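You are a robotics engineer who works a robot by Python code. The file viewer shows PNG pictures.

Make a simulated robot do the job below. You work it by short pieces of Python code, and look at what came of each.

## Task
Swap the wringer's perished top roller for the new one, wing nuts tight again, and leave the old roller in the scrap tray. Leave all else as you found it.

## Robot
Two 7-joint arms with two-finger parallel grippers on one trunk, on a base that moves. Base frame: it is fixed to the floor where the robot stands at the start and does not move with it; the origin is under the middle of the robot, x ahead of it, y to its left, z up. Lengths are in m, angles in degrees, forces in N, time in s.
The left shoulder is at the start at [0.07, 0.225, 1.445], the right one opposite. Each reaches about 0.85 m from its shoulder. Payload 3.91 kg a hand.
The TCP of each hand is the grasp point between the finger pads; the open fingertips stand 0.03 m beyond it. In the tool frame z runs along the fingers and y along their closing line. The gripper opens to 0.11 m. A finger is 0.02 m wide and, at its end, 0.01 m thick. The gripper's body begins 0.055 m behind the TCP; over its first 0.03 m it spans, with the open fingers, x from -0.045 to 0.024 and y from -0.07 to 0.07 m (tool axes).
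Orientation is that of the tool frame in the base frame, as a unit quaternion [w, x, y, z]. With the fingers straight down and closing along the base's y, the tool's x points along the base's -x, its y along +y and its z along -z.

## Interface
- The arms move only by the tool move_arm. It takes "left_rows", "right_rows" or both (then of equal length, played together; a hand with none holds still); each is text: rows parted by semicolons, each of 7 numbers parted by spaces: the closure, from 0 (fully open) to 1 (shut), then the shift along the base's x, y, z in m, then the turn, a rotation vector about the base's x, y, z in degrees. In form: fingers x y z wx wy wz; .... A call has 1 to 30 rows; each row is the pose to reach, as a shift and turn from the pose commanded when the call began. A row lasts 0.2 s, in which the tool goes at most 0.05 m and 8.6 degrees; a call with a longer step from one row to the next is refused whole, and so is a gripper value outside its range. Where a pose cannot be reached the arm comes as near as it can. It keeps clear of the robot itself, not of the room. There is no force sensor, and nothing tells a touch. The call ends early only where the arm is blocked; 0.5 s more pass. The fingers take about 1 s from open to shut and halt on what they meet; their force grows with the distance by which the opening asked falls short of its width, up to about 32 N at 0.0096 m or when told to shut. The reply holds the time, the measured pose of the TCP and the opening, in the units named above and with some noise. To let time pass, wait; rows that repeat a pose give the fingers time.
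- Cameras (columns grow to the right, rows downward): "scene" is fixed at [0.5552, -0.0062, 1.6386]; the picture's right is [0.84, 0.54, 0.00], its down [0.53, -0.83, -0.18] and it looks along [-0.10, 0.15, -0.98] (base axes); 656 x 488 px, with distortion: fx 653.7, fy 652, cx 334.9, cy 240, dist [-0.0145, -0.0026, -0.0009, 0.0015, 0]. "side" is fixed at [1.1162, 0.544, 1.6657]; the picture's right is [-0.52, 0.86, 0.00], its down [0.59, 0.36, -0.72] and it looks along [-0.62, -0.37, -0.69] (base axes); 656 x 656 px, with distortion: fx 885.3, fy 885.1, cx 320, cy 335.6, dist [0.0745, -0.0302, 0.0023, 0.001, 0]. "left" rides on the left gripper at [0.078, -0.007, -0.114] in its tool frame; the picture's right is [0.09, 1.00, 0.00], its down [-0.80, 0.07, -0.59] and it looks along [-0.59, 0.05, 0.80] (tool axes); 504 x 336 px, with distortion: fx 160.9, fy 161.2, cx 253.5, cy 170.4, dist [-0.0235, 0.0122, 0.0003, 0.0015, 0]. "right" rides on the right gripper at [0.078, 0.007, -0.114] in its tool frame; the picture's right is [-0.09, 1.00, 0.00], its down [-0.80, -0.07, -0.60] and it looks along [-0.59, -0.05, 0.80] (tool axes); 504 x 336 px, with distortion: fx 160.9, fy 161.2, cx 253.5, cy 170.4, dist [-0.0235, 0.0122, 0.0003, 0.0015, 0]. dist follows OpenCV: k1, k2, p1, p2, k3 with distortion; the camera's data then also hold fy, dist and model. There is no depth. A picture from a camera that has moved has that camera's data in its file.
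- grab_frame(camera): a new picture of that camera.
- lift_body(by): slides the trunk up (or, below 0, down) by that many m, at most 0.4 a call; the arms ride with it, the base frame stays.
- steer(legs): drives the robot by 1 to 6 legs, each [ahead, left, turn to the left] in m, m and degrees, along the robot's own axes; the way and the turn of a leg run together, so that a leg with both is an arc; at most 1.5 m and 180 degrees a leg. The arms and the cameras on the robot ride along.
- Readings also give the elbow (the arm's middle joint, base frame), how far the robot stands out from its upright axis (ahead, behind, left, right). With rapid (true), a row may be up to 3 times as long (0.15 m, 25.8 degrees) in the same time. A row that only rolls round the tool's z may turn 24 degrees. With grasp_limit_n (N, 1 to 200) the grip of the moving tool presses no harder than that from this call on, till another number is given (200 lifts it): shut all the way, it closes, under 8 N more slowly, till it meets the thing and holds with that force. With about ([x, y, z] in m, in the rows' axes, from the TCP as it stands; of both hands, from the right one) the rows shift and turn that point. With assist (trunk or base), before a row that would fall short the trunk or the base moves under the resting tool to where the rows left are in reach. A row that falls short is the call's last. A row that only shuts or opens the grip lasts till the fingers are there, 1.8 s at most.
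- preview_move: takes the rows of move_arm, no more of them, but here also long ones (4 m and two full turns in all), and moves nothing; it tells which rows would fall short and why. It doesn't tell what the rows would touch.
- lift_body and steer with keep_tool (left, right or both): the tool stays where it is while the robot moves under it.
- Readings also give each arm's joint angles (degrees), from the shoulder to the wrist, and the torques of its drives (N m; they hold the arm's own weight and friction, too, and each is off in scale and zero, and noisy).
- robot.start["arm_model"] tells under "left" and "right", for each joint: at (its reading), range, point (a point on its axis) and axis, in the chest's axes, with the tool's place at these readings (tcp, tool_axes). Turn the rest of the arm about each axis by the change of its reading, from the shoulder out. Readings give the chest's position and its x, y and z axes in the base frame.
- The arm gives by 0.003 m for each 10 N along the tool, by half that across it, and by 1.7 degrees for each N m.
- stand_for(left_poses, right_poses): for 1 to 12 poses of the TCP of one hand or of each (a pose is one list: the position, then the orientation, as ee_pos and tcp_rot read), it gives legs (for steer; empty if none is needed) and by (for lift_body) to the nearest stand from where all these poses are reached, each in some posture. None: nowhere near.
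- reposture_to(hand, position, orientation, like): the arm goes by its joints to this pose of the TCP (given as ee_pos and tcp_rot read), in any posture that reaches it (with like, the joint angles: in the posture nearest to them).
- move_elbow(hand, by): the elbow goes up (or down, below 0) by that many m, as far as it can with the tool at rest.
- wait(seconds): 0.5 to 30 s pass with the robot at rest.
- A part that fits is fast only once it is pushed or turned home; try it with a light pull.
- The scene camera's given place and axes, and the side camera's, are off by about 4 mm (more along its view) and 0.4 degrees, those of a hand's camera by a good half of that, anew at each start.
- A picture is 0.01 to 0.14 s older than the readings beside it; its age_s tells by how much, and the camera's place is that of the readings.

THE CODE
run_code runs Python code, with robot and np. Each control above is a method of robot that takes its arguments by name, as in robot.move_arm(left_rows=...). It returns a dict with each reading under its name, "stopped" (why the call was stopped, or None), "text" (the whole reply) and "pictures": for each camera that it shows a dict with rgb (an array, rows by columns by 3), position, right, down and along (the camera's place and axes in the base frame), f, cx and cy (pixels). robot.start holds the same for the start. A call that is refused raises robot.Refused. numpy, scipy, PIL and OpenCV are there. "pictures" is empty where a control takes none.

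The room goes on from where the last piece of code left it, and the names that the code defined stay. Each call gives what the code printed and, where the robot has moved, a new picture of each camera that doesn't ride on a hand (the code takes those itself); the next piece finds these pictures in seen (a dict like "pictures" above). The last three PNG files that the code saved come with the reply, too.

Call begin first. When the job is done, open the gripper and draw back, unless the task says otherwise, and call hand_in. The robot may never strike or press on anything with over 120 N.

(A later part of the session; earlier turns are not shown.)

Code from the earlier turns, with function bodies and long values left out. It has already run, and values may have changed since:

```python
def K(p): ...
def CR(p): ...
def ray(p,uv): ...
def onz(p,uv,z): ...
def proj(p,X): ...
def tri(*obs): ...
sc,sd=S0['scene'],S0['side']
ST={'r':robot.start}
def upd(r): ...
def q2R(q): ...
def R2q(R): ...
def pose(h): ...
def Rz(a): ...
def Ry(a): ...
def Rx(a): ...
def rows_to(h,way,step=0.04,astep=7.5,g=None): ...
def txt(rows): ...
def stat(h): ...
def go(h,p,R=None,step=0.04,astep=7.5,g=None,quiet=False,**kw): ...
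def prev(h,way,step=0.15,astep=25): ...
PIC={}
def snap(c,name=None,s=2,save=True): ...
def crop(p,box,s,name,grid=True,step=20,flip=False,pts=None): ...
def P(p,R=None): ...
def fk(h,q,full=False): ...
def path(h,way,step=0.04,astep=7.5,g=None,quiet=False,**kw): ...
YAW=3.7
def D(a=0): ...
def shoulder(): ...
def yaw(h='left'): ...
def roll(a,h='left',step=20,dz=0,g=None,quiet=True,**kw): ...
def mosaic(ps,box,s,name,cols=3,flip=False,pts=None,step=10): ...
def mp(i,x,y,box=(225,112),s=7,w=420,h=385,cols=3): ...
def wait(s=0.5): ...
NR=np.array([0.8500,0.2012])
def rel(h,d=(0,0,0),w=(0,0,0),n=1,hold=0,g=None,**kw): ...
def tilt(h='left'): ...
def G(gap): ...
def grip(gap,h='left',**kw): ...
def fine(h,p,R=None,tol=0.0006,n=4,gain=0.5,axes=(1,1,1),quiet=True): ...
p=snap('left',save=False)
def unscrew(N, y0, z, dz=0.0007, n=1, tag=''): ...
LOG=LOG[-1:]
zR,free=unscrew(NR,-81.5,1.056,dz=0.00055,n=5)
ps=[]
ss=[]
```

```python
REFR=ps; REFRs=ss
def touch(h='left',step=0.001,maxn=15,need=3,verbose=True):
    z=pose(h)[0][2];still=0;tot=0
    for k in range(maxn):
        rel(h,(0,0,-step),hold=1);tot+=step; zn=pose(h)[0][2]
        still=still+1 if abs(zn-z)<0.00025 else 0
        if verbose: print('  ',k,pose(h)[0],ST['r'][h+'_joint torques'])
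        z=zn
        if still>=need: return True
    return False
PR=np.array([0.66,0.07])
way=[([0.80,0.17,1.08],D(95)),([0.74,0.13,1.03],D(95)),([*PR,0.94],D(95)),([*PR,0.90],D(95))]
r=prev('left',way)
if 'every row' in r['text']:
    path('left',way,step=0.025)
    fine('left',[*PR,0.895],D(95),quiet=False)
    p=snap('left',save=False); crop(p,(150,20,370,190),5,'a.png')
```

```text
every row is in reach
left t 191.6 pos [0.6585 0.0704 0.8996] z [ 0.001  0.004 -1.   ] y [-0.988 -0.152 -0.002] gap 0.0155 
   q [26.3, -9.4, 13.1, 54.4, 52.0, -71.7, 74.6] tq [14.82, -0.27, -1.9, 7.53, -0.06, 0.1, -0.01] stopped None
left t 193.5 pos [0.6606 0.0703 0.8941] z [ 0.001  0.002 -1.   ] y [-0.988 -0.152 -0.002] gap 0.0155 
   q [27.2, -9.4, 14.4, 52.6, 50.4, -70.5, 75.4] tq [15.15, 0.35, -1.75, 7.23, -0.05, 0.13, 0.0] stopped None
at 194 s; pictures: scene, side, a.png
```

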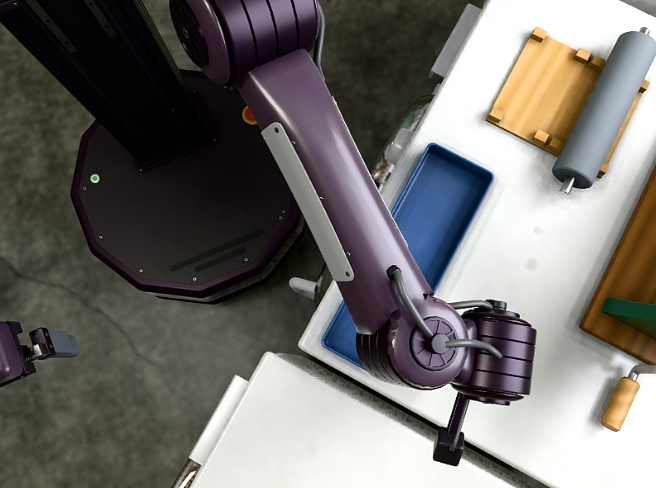

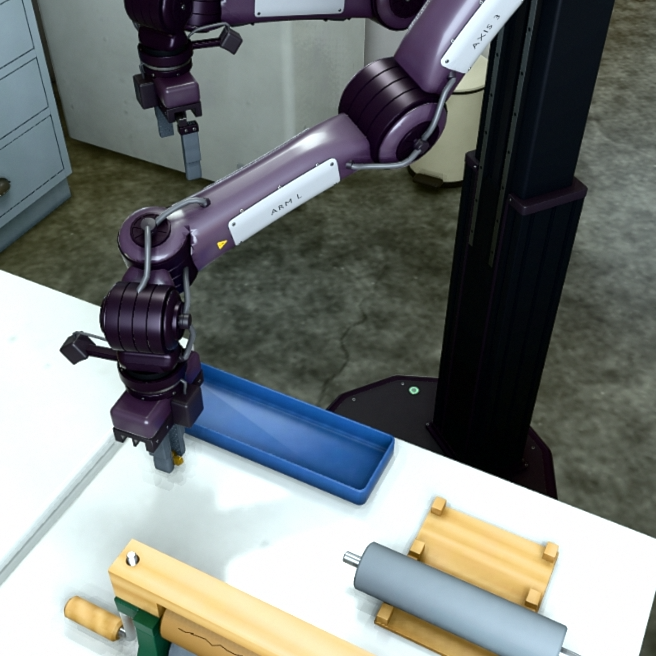

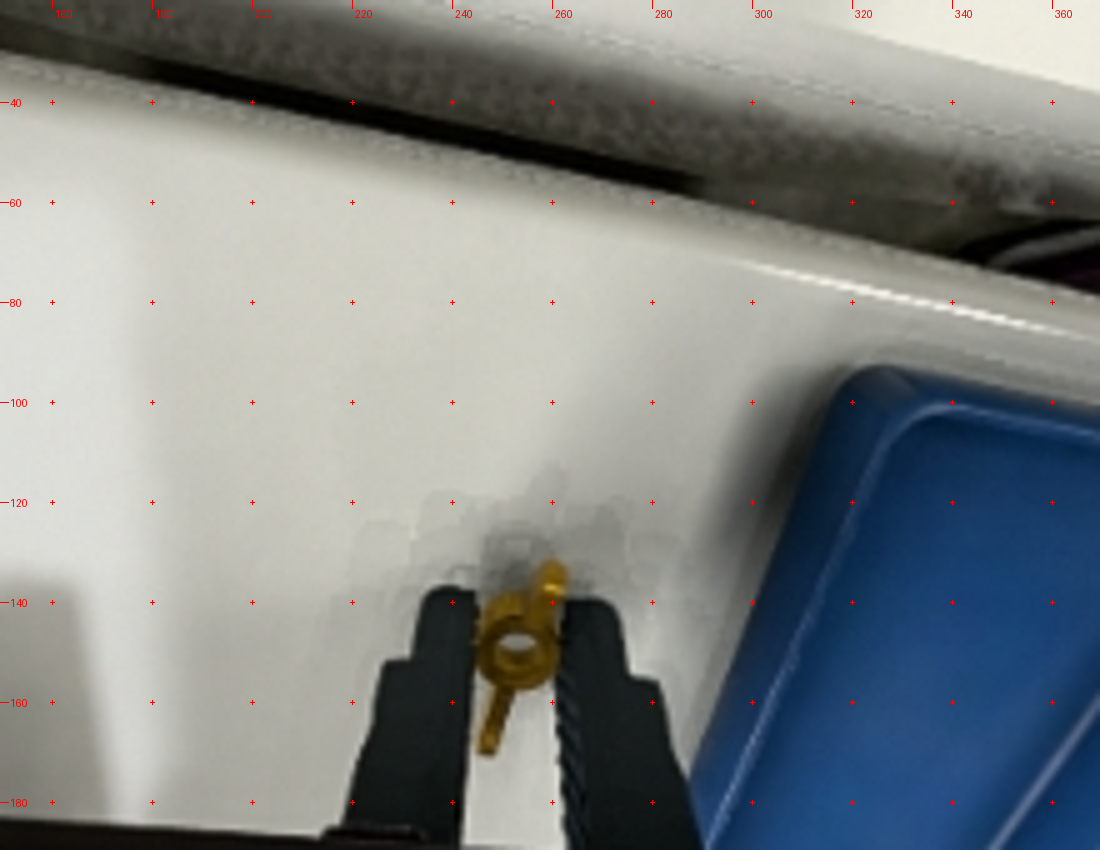

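```python
rel('left',(0,0,-0.006),n=2,hold=1)
ok=touch(); print(ok)
if ok:
    PRz=pose('left')[0].copy()
    rel('left',(0,0,0.002),hold=1)
    p=snap('left',save=False)
    print(grip(0.03)); p2=snap('left',save=False); stat('left')
    rel('left',(0,0,0.04),n=4,hold=1); p3=snap('left',save=False)
    mosaic([p,p2,p3],(215,105,295,185),5,'a.png')
```

```text
0 [0.6621 0.0706 0.8874] [15.16, -0.65, -1.97, 7.44, -0.03, 0.11, 0.02]
   1 [0.6618 0.0713 0.8862] [15.13, 0.51, -1.81, 7.21, -0.05, 0.13, 0.01]
   2 [0.6604 0.0713 0.8859] [15.17, -0.07, -2.06, 7.34, -0.04, 0.12, 0.01]
   3 [0.6603 0.0709 0.8859] [14.4, -0.67, -2.2, 7.02, 0.07, 0.1, 0.01]
   4 [0.6611 0.0717 0.8834] [14.01, -0.68, -2.12, 7.4, 0.04, 0.11, 0.02]
   5 [0.6611 0.0699 0.8824] [14.67, -0.76, -2.12, 7.26, -0.05, 0.1, 0.02]
   6 [0.6612 0.0697 0.8824] [13.92, -1.01, -1.67, 6.23, -0.1, 0.01, 0.01]
   7 [0.6612 0.0697 0.8824] [13.31, -1.27, -1.56, 5.56, -0.22, 0.07, 0.02]
   8 [0.6612 0.0697 0.8824] [12.89, -0.33, -1.35, 5.26, -0.37, 0.26, 0.02]
True
0.0294
left t 201.2 pos [0.6614 0.0701 0.8811] z [-0.003  0.003 -1.   ] y [-0.988 -0.152  0.003] gap 0.0294 
   q [28.1, -9.6, 16.8, 49.5, 47.6, -67.9, 76.8] tq [14.82, 0.13, -2.11, 7.22, 0.08, 0.04, -0.02] stopped None
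at 202 s; pictures: scene, side, a.png
```

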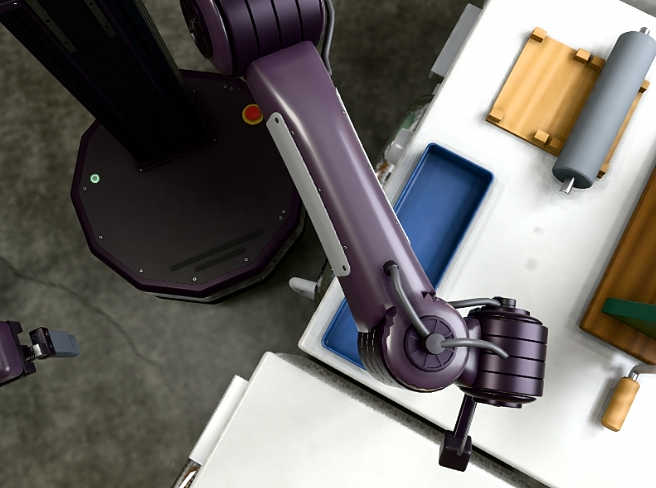

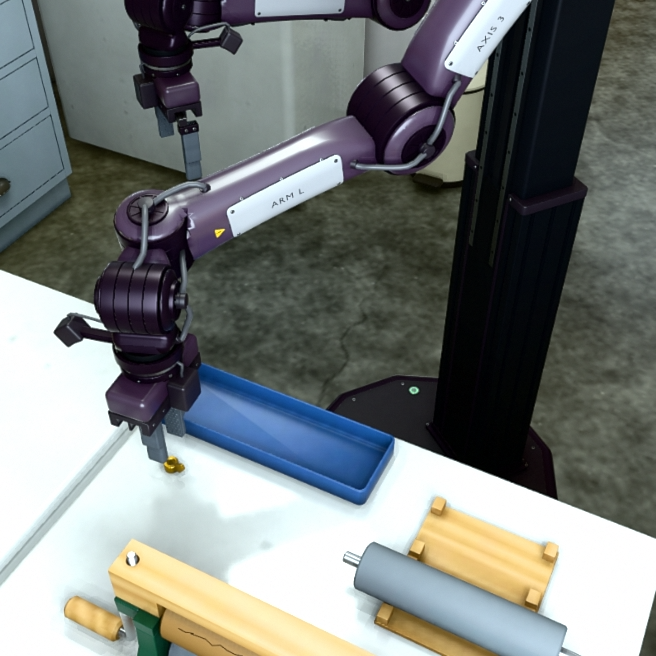

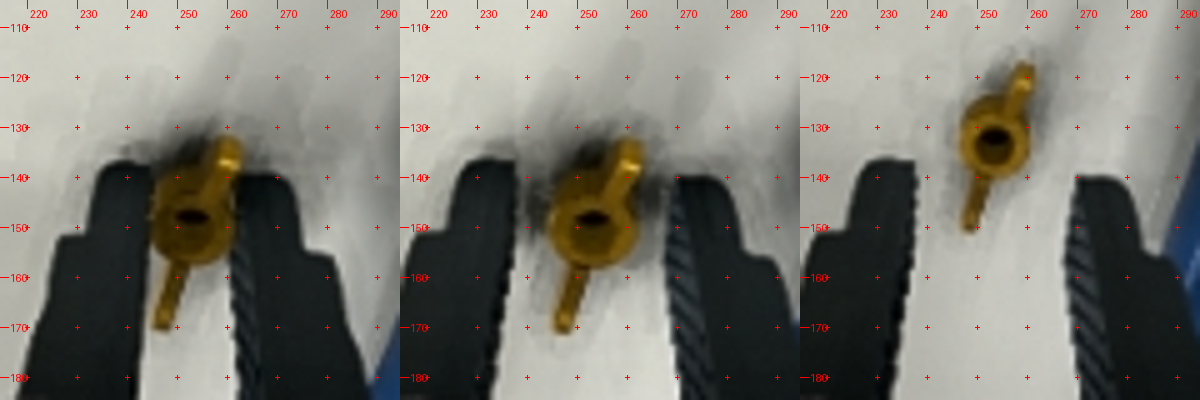

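```python
NL=np.array([0.833,0.479])
way=[([*PR,0.95],D(95)),([0.74,0.13,1.035],D(95)),([0.80,0.18,1.09],D(95)),([0.82,0.34,1.09],D(95)),([*NL,1.088],D(95))]
r=prev('left',way)
if 'every row' in r['text']:
    path('left',way,step=0.03)
    grip(0.07)
    VL=[];cur=95
    for a in (140,80,20,-40,-100):
        roll(a-cur,step=15);cur=a
        fine('left',[*NL,1.085],D(a),n=2); wait()
        stat('left')
        VL.append(snap('left',save=False))
    mosaic(VL,(225,112,285,167),7,'a.png')
```

```text
every row is in reach
left t 207.6 pos [0.8332 0.4788 1.0893] z [-0.002  0.001 -1.   ] y [-0.988 -0.152  0.001] gap 0.0294 
   q [42.8, 36.9, 30.4, 38.5, 38.6, -93.2, 48.1] tq [12.81, 12.49, -0.59, 8.3, 0.14, -0.02, -0.06] stopped None
left t 212.4 pos [0.8344 0.4802 1.0866] z [-0.001 -0.002 -1.   ] y [-0.596 -0.803  0.002] gap 0.0697 
   q [51.7, 37.8, 29.6, 27.0, 53.5, -85.9, 77.8] tq [13.3, 10.8, -0.86, 7.74, 0.01, 0.04, -0.01] stopped None
left t 215.2 pos [0.8336 0.4797 1.085 ] z [ 0.003  0.003 -1.   ] y [-0.994  0.107 -0.003] gap 0.0697 
   q [41.2, 36.4, 32.0, 40.2, 33.5, -93.0, 37.9] tq [13.13, 13.33, -0.19, 8.06, 0.02, 0.02, -0.02] stopped None
left t 217.9 pos [0.8331 0.4778 1.0843] z [ 0.003 -0.004 -1.   ] y [-0.405  0.914 -0.004] gap 0.0697 
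   q [36.7, 36.2, 38.2, 45.4, 5.9, -94.7, 1.8] tq [11.99, 13.71, 0.06, 8.19, 0.04, 0.04, -0.02] stopped None
left t 220.6 pos [0.8332 0.4797 1.084 ] z [-0.003 -0.001 -1.   ] y [ 0.588  0.809 -0.003] gap 0.0697 
   q [36.7, 38.8, 42.2, 42.6, -23.2, -94.1, -33.2] tq [11.68, 14.72, 0.54, 8.21, 0.03, 0.03, -0.02] stopped None
left t 223.5 pos [0.832  0.4801 1.0855] z [-0.003  0.    -1.   ] y [ 0.994 -0.11  -0.003] gap 0.0697 
   q [41.0, 45.4, 38.3, 31.4, -49.2, -88.9, -69.3] tq [11.76, 14.29, 1.17, 7.76, -0.03, 0.02, -0.01] stopped None
at 224 s; pictures: scene, side, a.png
```

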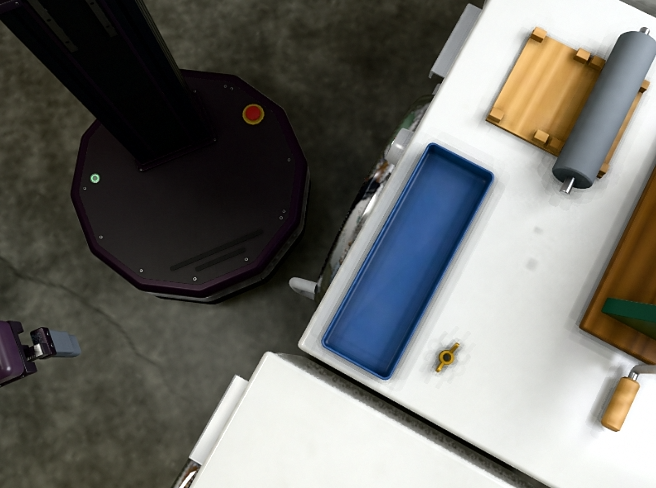

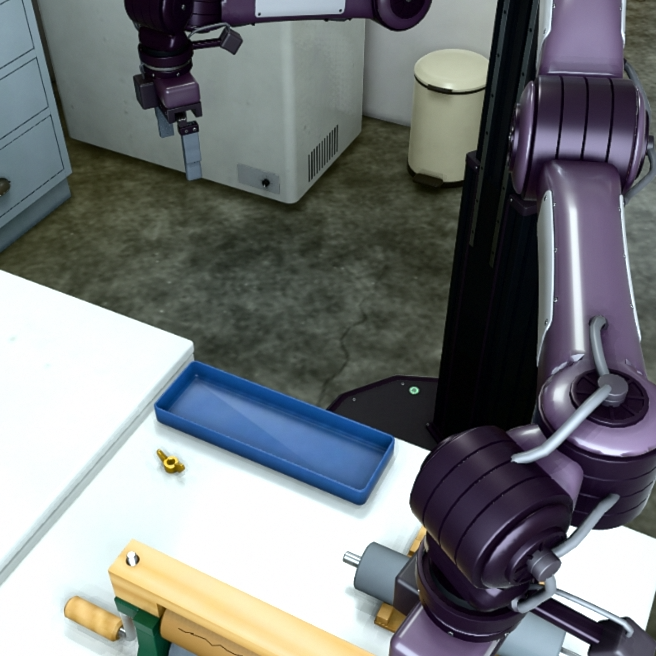

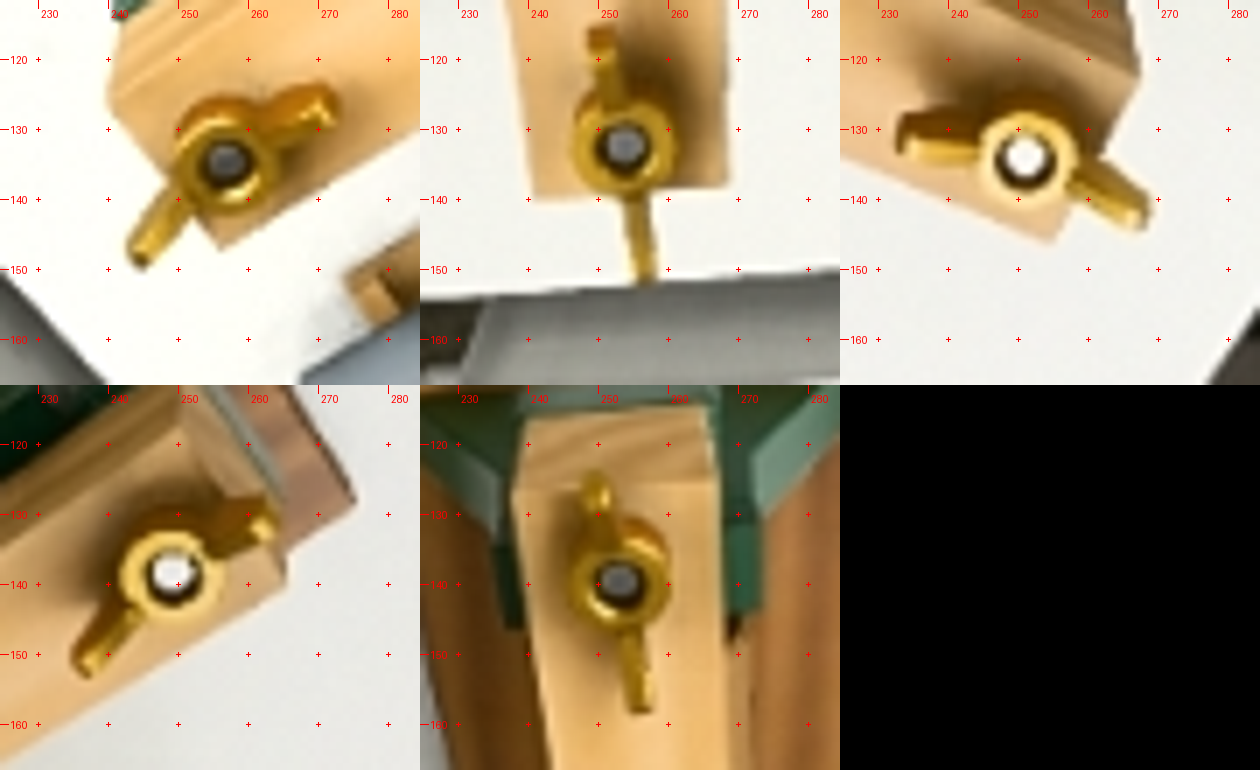

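```python
hub=[(226,166),(625,150),(1026,162),(172,577),(619,585)]
H=tri(*[(VL[i],mp(i,*hub[i])) for i in range(5)]);print('hub',H)
for i in range(5): print(onz(VL[i],mp(i,*hub[i]),1.0305))
tipA=[(140,256),(646,278),(1140,218),(262,527),(597,493)]
tipB=[(322,114),(602,56),(908,147),(86,667),(640,702)]
A=tri(*[(VL[i],mp(i,*tipA[i])) for i in range(5)]);B=tri(*[(VL[i],mp(i,*tipB[i])) for i in range(5)]);print(A,B,np.degrees(np.arctan2(*(A[0]-B[0])[[1,0]])))
print(np.linalg.norm(H[0][:2]-NR),np.degrees(np.arctan2(*(H[0][:2]-NR)[[1,0]])))
```

```text
hub (array([0.8329, 0.4749, 1.0294]), [0.002, 0.0011, 0.0016, 0.0008, 0.0008])
[0.8337 0.4766 1.0305]
[0.834  0.4745 1.0305]
[0.8312 0.4734 1.0305]
[0.8327 0.4744 1.0305]
[0.8321 0.4752 1.0305]
(array([0.8298, 0.4935, 1.0373]), [0.0017, 0.0012, 0.0019, 0.0012, 0.0004]) (array([0.8359, 0.4567, 1.0374]), [0.0018, 0.0011, 0.0016, 0.0009, 0.0008]) 99.41181911003133
0.27423365949496425 93.57503110225656
at 224 s; pictures: none, as the robot has not moved
```

```python
NL=np.array([0.8329,0.4749])
roll(15.7,step=8); grip(0.04)
go('left',[*NL,1.062],D(-84.3),step=0.008)
fine('left',[*NL,1.054],D(-84.3),quiet=False); wait()
p=snap('left',save=False)
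print('gap',grip(0.0)); stat('left')
ps=[p,snap('left',save=False)]
y0=yaw()
for k in range(1,7):
    roll(3); r=ST['r']
    print(3*k,round(yaw()-y0,1),pose('left')[0],r['left_finger_gap'],r['left_joint torques'])
ps.append(snap('left',save=False))
roll(162,step=12,dz=0.0005); stat('left')
ps.append(snap('left',save=False))
grip(0.056)
mosaic(ps,(215,105,295,185),4,'a.png',cols=4)
```

```text
left t 227.1 pos [0.8344 0.4739 1.0638] z [-0.003  0.003 -1.   ] y [ 0.987  0.161 -0.003] gap 0.0398 
   q [38.9, 43.5, 37.6, 32.0, -41.6, -86.6, -59.7] tq [12.19, 15.27, 0.87, 7.81, 0.13, 0.11, -0.07] stopped None
left t 228.6 pos [0.8328 0.4748 1.0545] z [-0.003  0.003 -1.   ] y [ 0.987  0.162 -0.003] gap 0.0398 
   q [38.7, 43.6, 36.7, 30.8, -40.6, -85.0, -60.3] tq [11.66, 15.09, 1.18, 8.23, -0.06, 0.05, 0.0] stopped None
gap 0.0158
left t 230.6 pos [0.8328 0.4747 1.0549] z [ 0.003 -0.005 -1.   ] y [0.987 0.162 0.002] gap 0.0158 
   q [38.8, 43.7, 37.0, 30.5, -40.6, -84.8, -60.5] tq [11.47, 14.25, 1.08, 7.68, 0.04, 0.23, -0.01] stopped None
3 2.8 [0.8327 0.4746 1.0549] 0.0158 [11.13, 14.64, 1.07, 7.69, 0.14, 0.15, 0.08]
6 5.8 [0.8328 0.4746 1.0549] 0.0158 [11.69, 14.07, 1.07, 7.86, 0.23, 0.18, 0.08]
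9 8.6 [0.8328 0.4746 1.0549] 0.0158 [10.75, 13.57, 1.23, 7.77, 0.22, 0.13, 0.07]
12 12.0 [0.8329 0.4746 1.0549] 0.0158 [10.53, 14.18, 1.2, 7.69, 0.25, 0.02, 0.04]
15 14.9 [0.8329 0.4746 1.0549] 0.0158 [10.54, 15.11, 1.11, 7.98, 0.3, 0.0, 0.0]
18 18.2 [0.8329 0.4746 1.0549] 0.0158 [10.34, 14.26, 1.12, 7.34, 0.19, -0.19, -0.02]
left t 236.7 pos [0.8332 0.4742 1.0552] z [-0.005  0.007 -1.   ] y [-0.986 -0.165  0.004] gap 0.0158 
   q [45.8, 35.9, 33.0, 30.8, 40.6, -85.2, 46.3] tq [12.92, 9.66, -0.14, 7.25, 0.07, -0.31, -0.01] stopped None
at 238 s; pictures: scene, side, a.png
```

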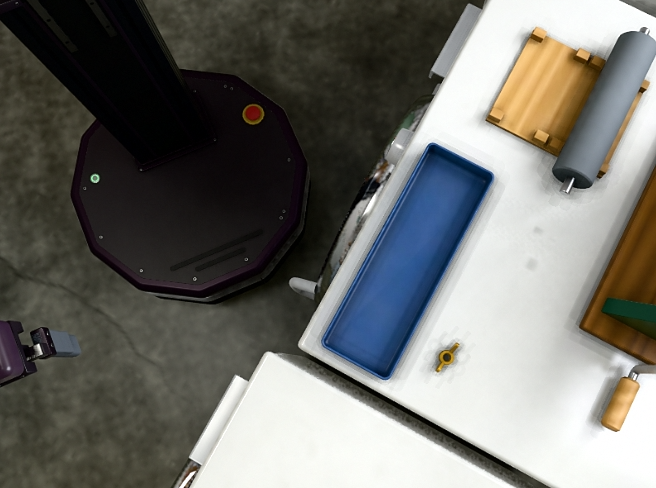

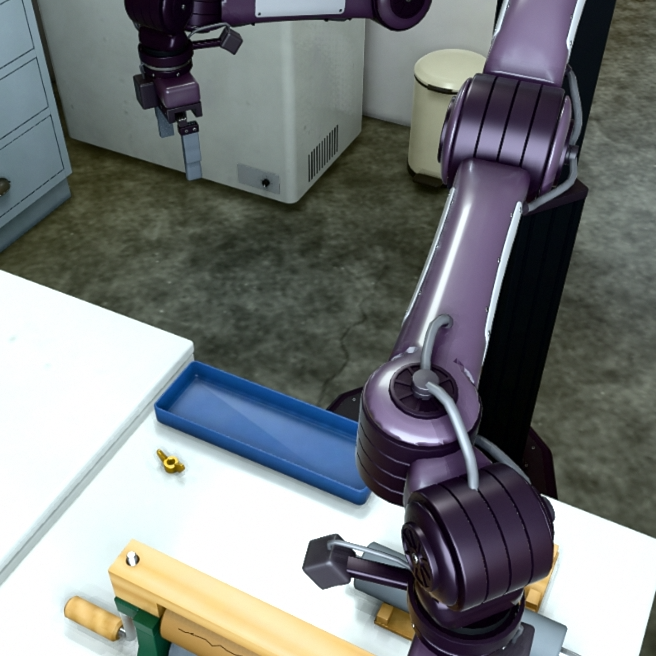

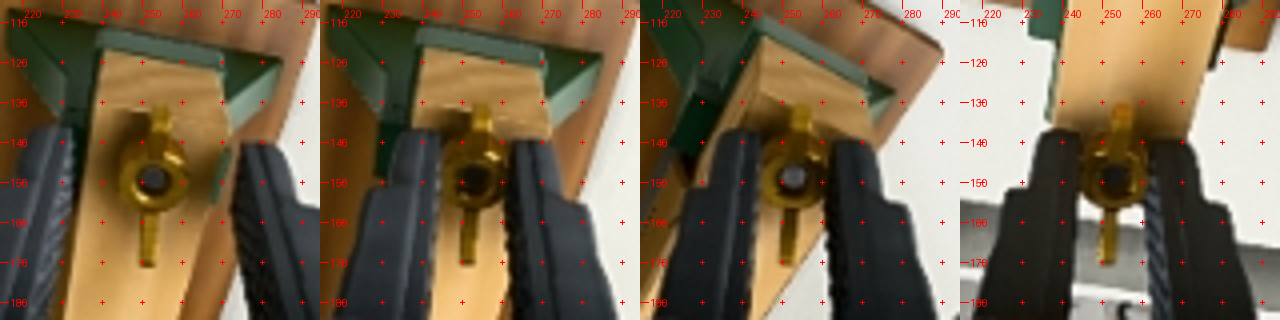

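```python
LOG=[]
zL=1.0545;y0=-82.0
for k in range(10):
    zL,free=unscrew(NL,y0,zL,dz=0.00055,n=1,tag=str(k+2)); y0-=1.5
    if free: break
mosaic([l[0] for l in LOG],(215,105,295,185),3,'a.png',cols=5)
```

```text
2 gap 0.0158 0.0158 [0.8321 0.4746 1.0525] [0.8331 0.4759 1.054 ] rise 0.0015 pull 0.0001 t7 -0.03 tq1 15.25 yaw 98.3
3 gap 0.016 0.016 [0.8318 0.4755 1.0551] [0.8326 0.4731 1.055 ] rise -0.0001 pull 0.0001 t7 -0.02 tq1 16.79 yaw 96.7
4 gap 0.0156 0.0156 [0.8325 0.4749 1.0561] [0.833  0.4758 1.0574] rise 0.0013 pull 0.0000 t7 0.05 tq1 15.93 yaw 95.2
5 gap 0.0156 0.0156 [0.8331 0.4758 1.0563] [0.8323 0.4744 1.0565] rise 0.0002 pull 0.0000 t7 0.04 tq1 13.8 yaw 93.6
6 gap 0.0157 0.0157 [0.833  0.4749 1.0551] [0.8325 0.4754 1.0575] rise 0.0024 pull 0.0000 t7 0.04 tq1 16.47 yaw 91.9
7 gap 0.0154 0.0154 [0.833  0.4747 1.0574] [0.8326 0.4749 1.058 ] rise 0.0006 pull 0.0000 t7 0.0 tq1 16.14 yaw 90.6
8 gap 0.0153 0.0153 [0.8316 0.475  1.0581] [0.8333 0.475  1.0582] rise 0.0001 pull 0.0033 t7 0.0 tq1 12.68 yaw 89.2
at 318 s; pictures: scene, side, a.png
```

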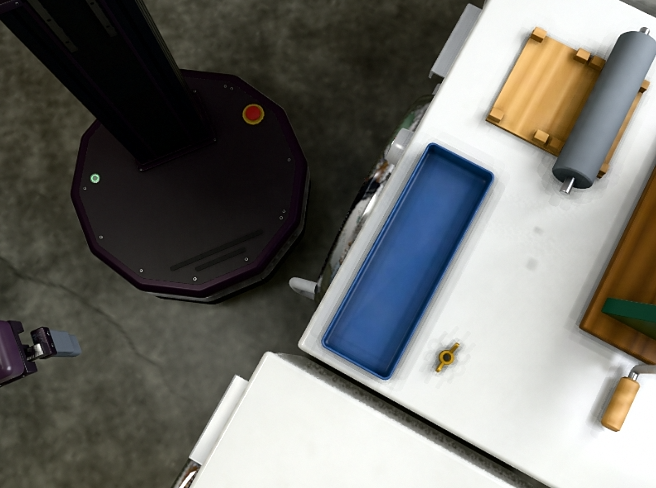

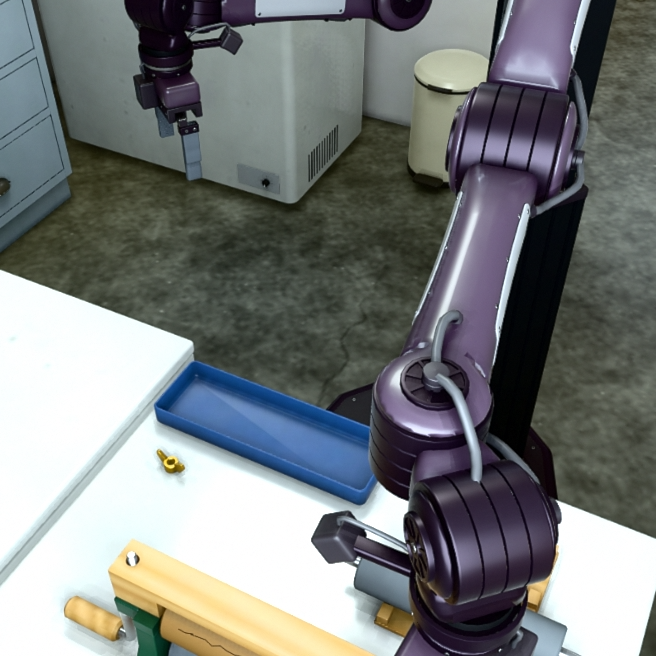

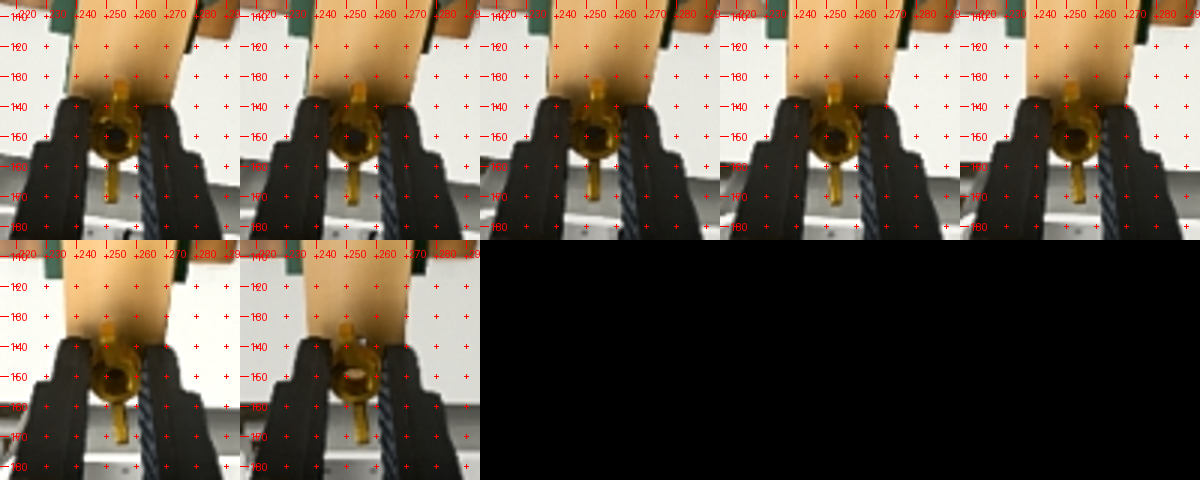

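```python
REFL=[]
for k in range(5):
    rel('left',(0,0,0.0045),n=2,hold=1); r=ST['r']; print(pose('left')[0],r['left_finger_gap'],r['left_joint torques'])
    if k%2==0: REFL.append(snap('left',save=False))
PL=np.array([0.652,0.225])
way=[([0.78,0.40,1.085],D(90)),([0.72,0.31,1.03],D(90)),([*PL,0.96],D(90)),([*PL,0.90],D(90))]
r=prev('left',way)
if 'every row' in r['text']:
    path('left',way,step=0.025)
    fine('left',[*PL,0.889],D(90),quiet=False)
p=snap('left',save=False)
mosaic(REFL+[p],(215,105,295,185),4,'a.png',cols=4)
```

```text
[0.8333 0.4757 1.0659] 0.0153 [13.17, 12.55, -0.71, 7.95, 0.0, -0.01, -0.04]
[0.8312 0.4756 1.071 ] 0.0153 [13.69, 13.36, -0.57, 7.89, -0.01, -0.01, 0.02]
[0.8324 0.4751 1.0758] 0.0153 [13.47, 13.39, -0.45, 7.76, 0.04, -0.03, -0.01]
[0.8323 0.4751 1.0807] 0.0153 [12.66, 12.51, -0.37, 8.09, 0.09, -0.05, -0.04]
[0.8323 0.4761 1.0851] 0.0153 [13.64, 13.55, -0.5, 7.66, -0.02, -0.04, 0.04]
every row is in reach
left t 326.6 pos [0.6531 0.225  0.8984] z [-0.003  0.006 -1.   ] y [-0.998 -0.068  0.003] gap 0.0153 
   q [14.8, -4.1, 24.4, 71.1, 55.2, -77.9, 50.8] tq [11.49, 3.94, -1.21, 7.35, -0.07, 0.07, -0.04] stopped None
left t 328.9 pos [0.6519 0.2248 0.8895] z [ 0.002 -0.004 -1.   ] y [-0.998 -0.066 -0.001] gap 0.0153 
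   q [15.2, -5.4, 27.0, 70.3, 52.9, -75.8, 51.0] tq [11.06, 3.27, -1.82, 7.55, 0.04, -0.01, -0.01] stopped None
at 329 s; pictures: scene, side, a.png
```

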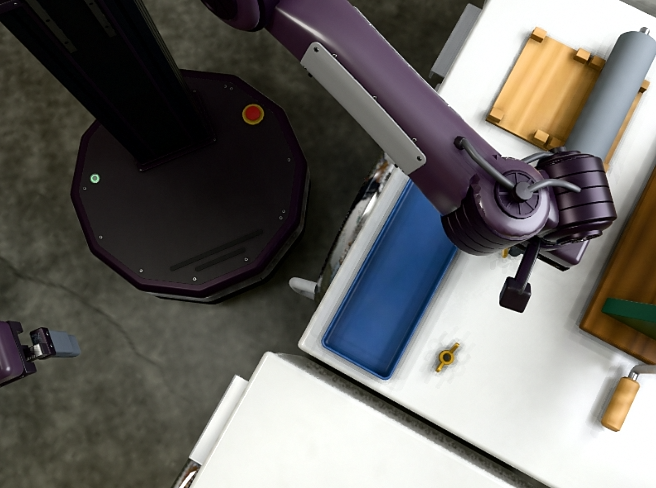

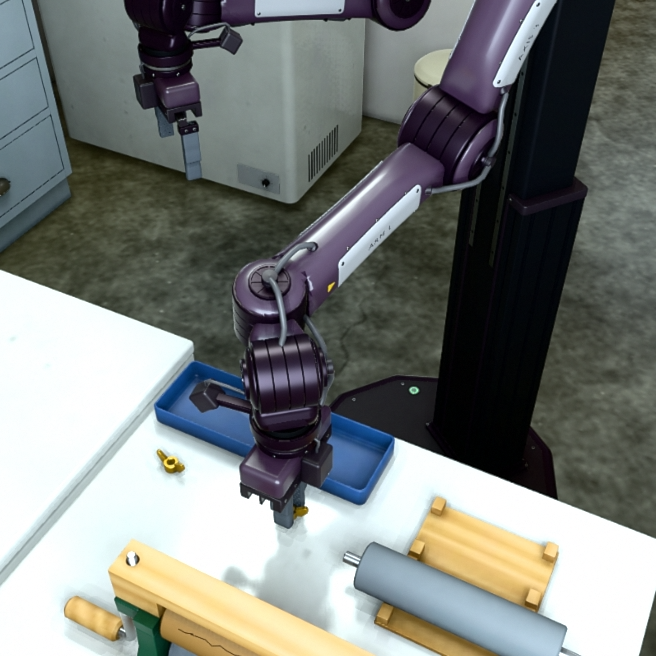

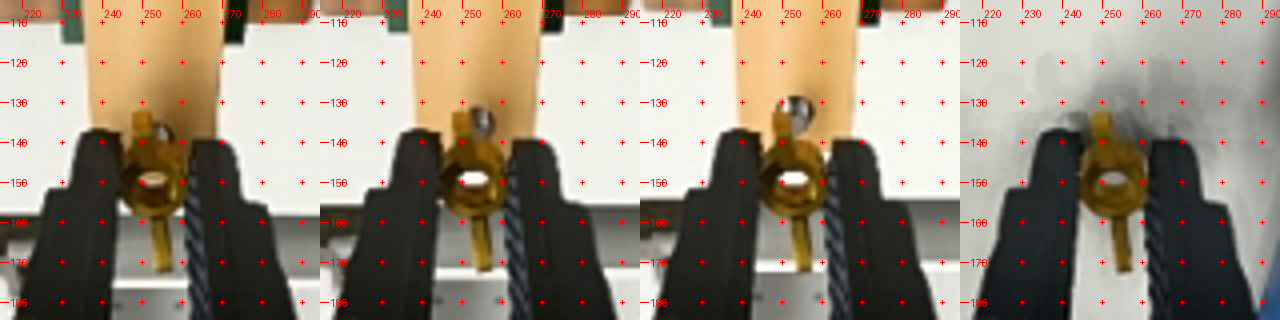

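```python
ok=touch(); print(ok)
if ok:
    PLz=pose('left')[0].copy()
    rel('left',(0,0,0.003),hold=1)
    p=snap('left',save=False)
    print(grip(0.03)); p2=snap('left',save=False); stat('left')
    rel('left',(0,0,0.04),n=4,hold=1); p3=snap('left',save=False)
    mosaic([p,p2,p3],(215,105,295,185),5,'a.png')
    BM=(NL+NR)/2
    way=[([*PL,0.96],D(90)),([0.72,0.28,1.03],D(90)),([0.78,0.31,1.085],D(90)),([*BM,1.085],D(90))]
    path('left',way,step=0.03); grip(0.07)
    fine('left',[*BM,1.08],D(89.9),quiet=False); wait()
    p=snap('left','B1',save=False); crop(p,(150,0,370,190),5,'b.png')
```

```text
0 [0.6503 0.2236 0.8878] [10.57, 3.04, -1.53, 7.81, -0.03, 0.11, -0.03]
   1 [0.6505 0.2259 0.8876] [10.43, 3.12, -1.88, 7.9, 0.12, -0.03, -0.04]
   2 [0.6502 0.224  0.8863] [11.04, 2.84, -1.61, 7.52, 0.0, 0.09, 0.01]
   3 [0.6502 0.2239 0.8865] [10.84, 3.39, -1.64, 7.56, 0.03, 0.0, -0.02]
   4 [0.65   0.225  0.8837] [11.09, 3.05, -2.01, 7.75, 0.04, 0.03, -0.04]
   5 [0.6519 0.2244 0.884 ] [11.2, 3.03, -1.62, 7.97, -0.05, 0.1, -0.02]
   6 [0.6502 0.2252 0.8818] [11.46, 2.97, -1.72, 7.56, 0.0, 0.13, -0.01]
   7 [0.651  0.2239 0.8813] [10.97, 2.93, -1.59, 7.28, -0.09, 0.15, 0.0]
   8 [0.651  0.2239 0.8813] [10.28, 3.07, -1.68, 7.18, 0.01, 0.04, -0.03]
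   9 [0.6509 0.224  0.8813] [8.49, 2.71, -1.24, 5.96, 0.17, 0.1, -0.05]
   10 [0.6509 0.224  0.8813] [8.24, 3.08, -1.51, 5.13, 0.24, 0.03, -0.02]
True
0.0306
left t 336.9 pos [0.6503 0.2243 0.8817] z [ 0.003 -0.006 -1.   ] y [-0.998 -0.068 -0.003] gap 0.0306 
   q [15.8, -6.0, 29.0, 68.8, 51.1, -73.9, 51.4] tq [11.08, 3.79, -1.75, 7.54, 0.04, 0.01, -0.04] stopped None
left t 341.8 pos [0.8418 0.3381 1.0827] z [-0.     0.006 -1.   ] y [-0.998 -0.059 -0.   ] gap 0.0306 
   q [45.3, 25.9, 17.9, 42.9, 48.2, -95.2, 48.7] tq [15.73, 8.9, -0.25, 8.22, 0.16, -0.04, -0.06] stopped None
left t 344.7 pos [0.841  0.3379 1.0801] z [ 0.    -0.003 -1.   ] y [-0.998 -0.069  0.   ] gap 0.0696 
   q [45.4, 25.7, 19.0, 42.5, 48.1, -94.5, 48.8] tq [16.47, 8.83, 0.06, 7.8, -0.01, 0.07, 0.0] stopped None
at 345 s; pictures: scene, side, a.png, b.png
```

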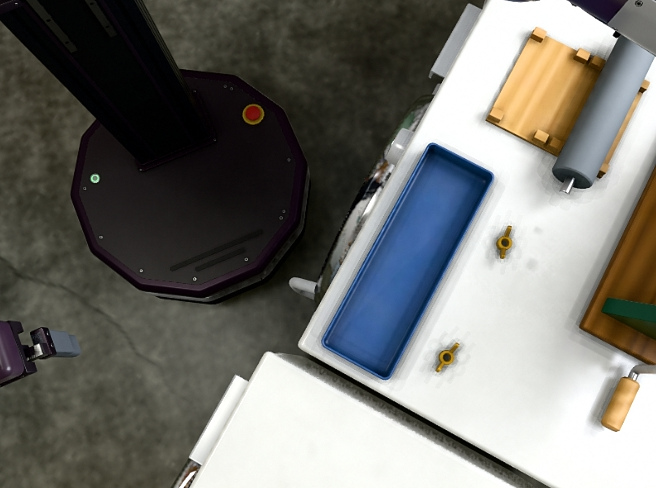

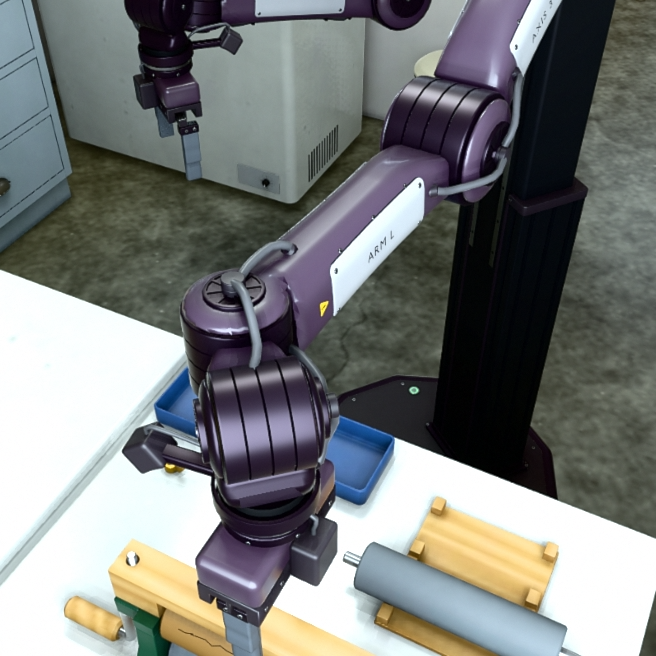

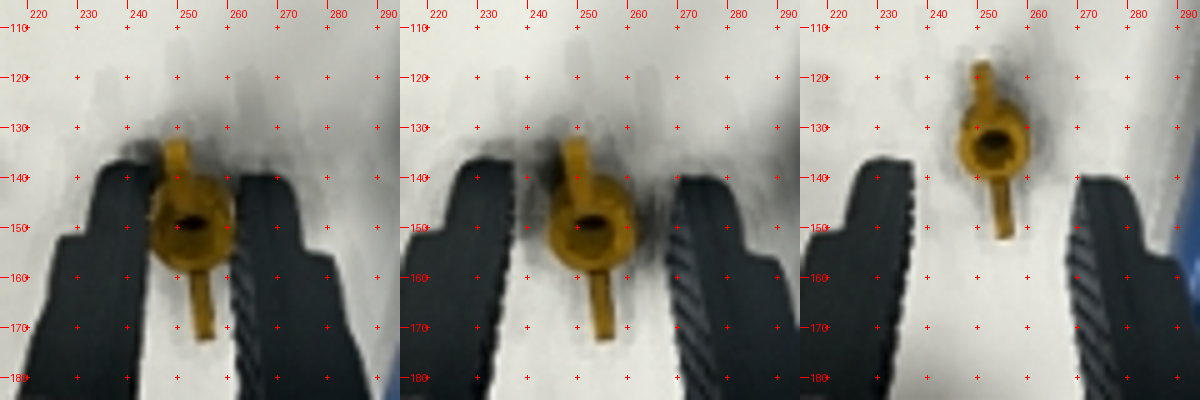

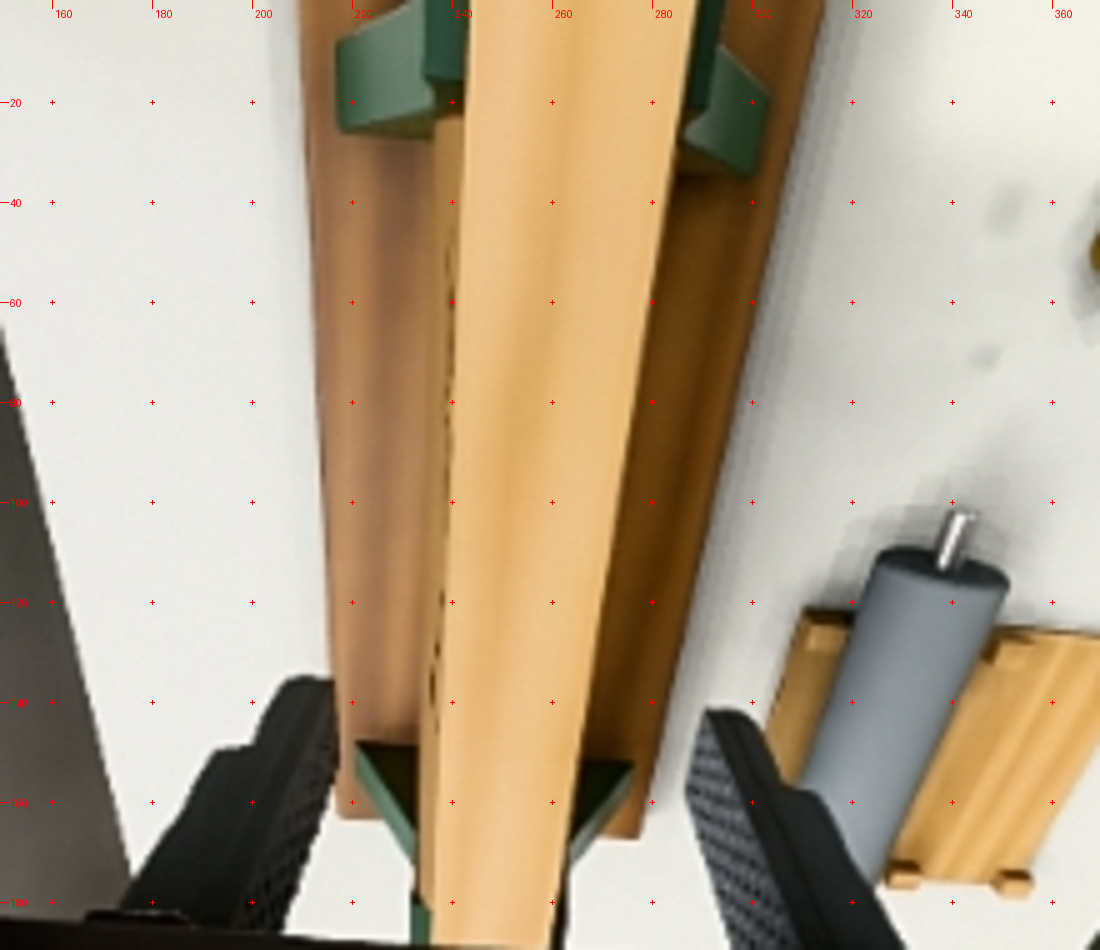

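```python
p=PIC['B1']
for v,(ul,ur) in {20:(242.6,285.3),80:(240,275.2),120:(238.5,269.2),180:(236.5,261)}.items():
    a,b=onz(p,(ul,v),1.0215),onz(p,(ur,v),1.0215); print(v,(a+b)/2,np.linalg.norm(a-b))
grip(0.055)
go('left',[*BM,1.04],D(89.9),step=0.01)
fine('left',[*BM,1.0345],D(89.9),quiet=False)
print(grip(0.0)); stat('left')
BG=pose('left')
p=snap('left','B2',save=False); crop(p,(150,0,370,190),5,'b.png')
```

```text
20 [0.8486 0.2399 1.0215] 0.0337474800589919
80 [0.8464 0.2819 1.0215] 0.033144388585699104
120 [0.8439 0.3201 1.0215] 0.03310898996574152
180 [0.8377 0.404  1.0215] 0.033927743198967776
left t 348.5 pos [0.8424 0.3393 1.041 ] z [ 0.003  0.003 -1.   ] y [-0.998 -0.059 -0.003] gap 0.0548 
   q [46.4, 24.0, 24.7, 36.4, 43.7, -85.9, 50.2] tq [16.36, 9.34, -0.43, 7.85, 0.01, 0.02, -0.01] stopped None
left t 350.8 pos [0.8416 0.3379 1.0351] z [ 0.003  0.003 -1.   ] y [-0.998 -0.059 -0.003] gap 0.0548 
   q [46.5, 23.8, 25.6, 35.5, 43.1, -84.7, 50.6] tq [16.2, 9.38, -0.6, 7.8, -0.01, 0.06, -0.01] stopped None
0.0334
left t 352.6 pos [0.8414 0.3376 1.0349] z [-0.003  0.003 -1.   ] y [-0.998 -0.059  0.003] gap 0.0334 
   q [46.8, 23.9, 25.4, 35.1, 43.0, -84.8, 50.7] tq [16.64, 9.18, -0.7, 8.18, 0.03, 0.04, -0.02] stopped None
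at 353 s; pictures: scene, side, b.png
```

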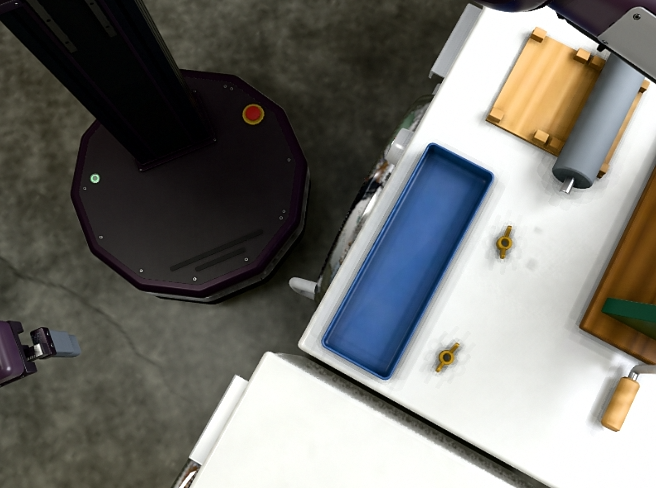

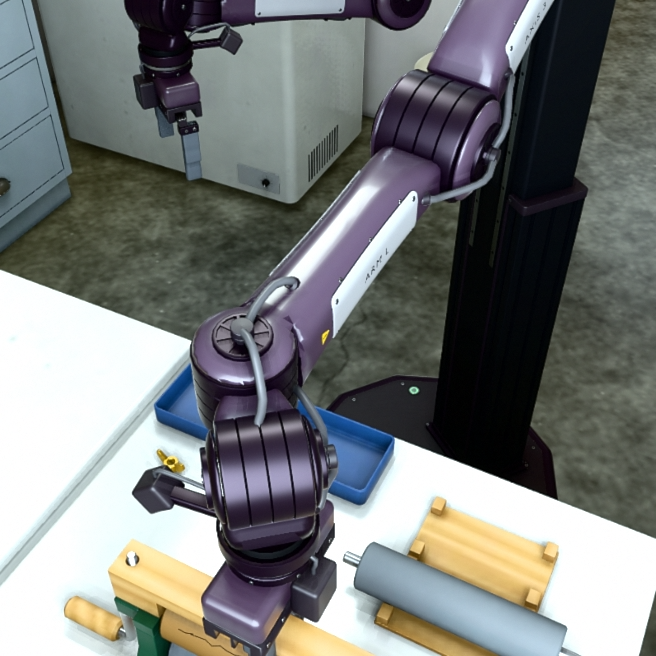

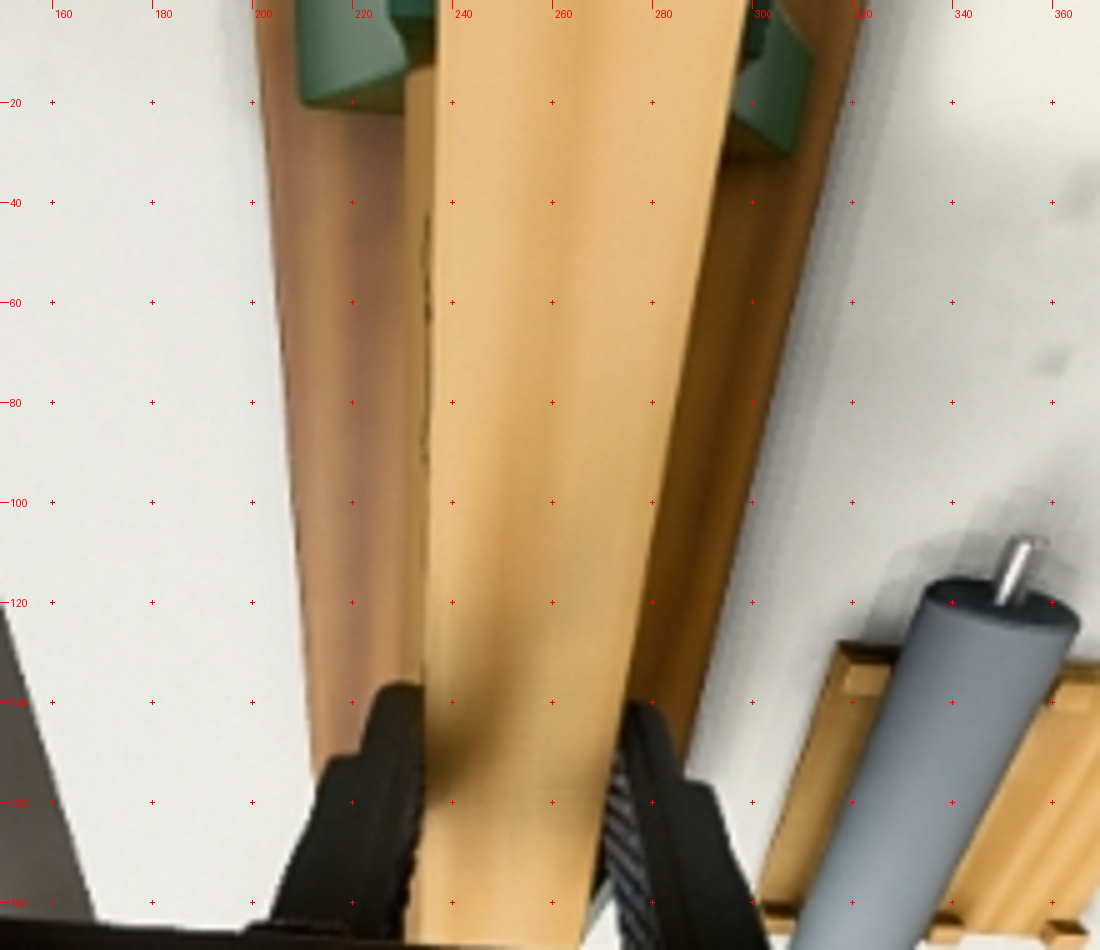

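```python
BS=[snap('side',save=False)];BP=[pose('left')]
for k in range(6):
    rel('left',(0,0,0.010),n=4,hold=1); r=ST['r']; print(pose('left')[0],round(yaw(),2),tilt(),r['left_finger_gap'],r['left_joint torques'])
    BS.append(snap('side',save=False));BP.append(pose('left'))
    if r['left_joint torques'][0]>24: break
mosaic(BS[:1]+BS[2:],(80,480,200,640),3,'a.png',cols=3,step=20)
p=snap('left','B3',save=False); crop(p,(150,0,370,190),5,'b.png')
```

```text
[0.8403 0.3398 1.0428] 93.4 [-0.17  0.16] 0.0334 [17.46, 9.96, -0.79, 8.03, -0.02, 0.0, 0.03]
[0.84   0.3375 1.0544] 93.4 [-0.17  0.16] 0.0334 [16.4, 10.1, -0.66, 8.35, 0.01, -0.03, -0.01]
[0.8412 0.3388 1.0653] 93.4 [-0.17  0.16] 0.0334 [17.03, 9.83, -0.37, 8.32, 0.05, -0.03, -0.03]
[0.8405 0.3382 1.0746] 93.4 [-0.25  0.07] 0.0334 [17.12, 10.09, -0.42, 8.12, 0.0, 0.01, 0.02]
[0.8404 0.3387 1.0838] 93.4 [-0.25  0.07] 0.0334 [16.53, 10.17, -0.01, 8.36, 0.08, -0.03, -0.03]
[0.8404 0.3387 1.0942] 93.4 [-0.17  0.16] 0.0334 [17.38, 10.28, 0.15, 8.16, -0.03, 0.07, 0.02]
at 360 s; pictures: scene, side, a.png, b.png
```

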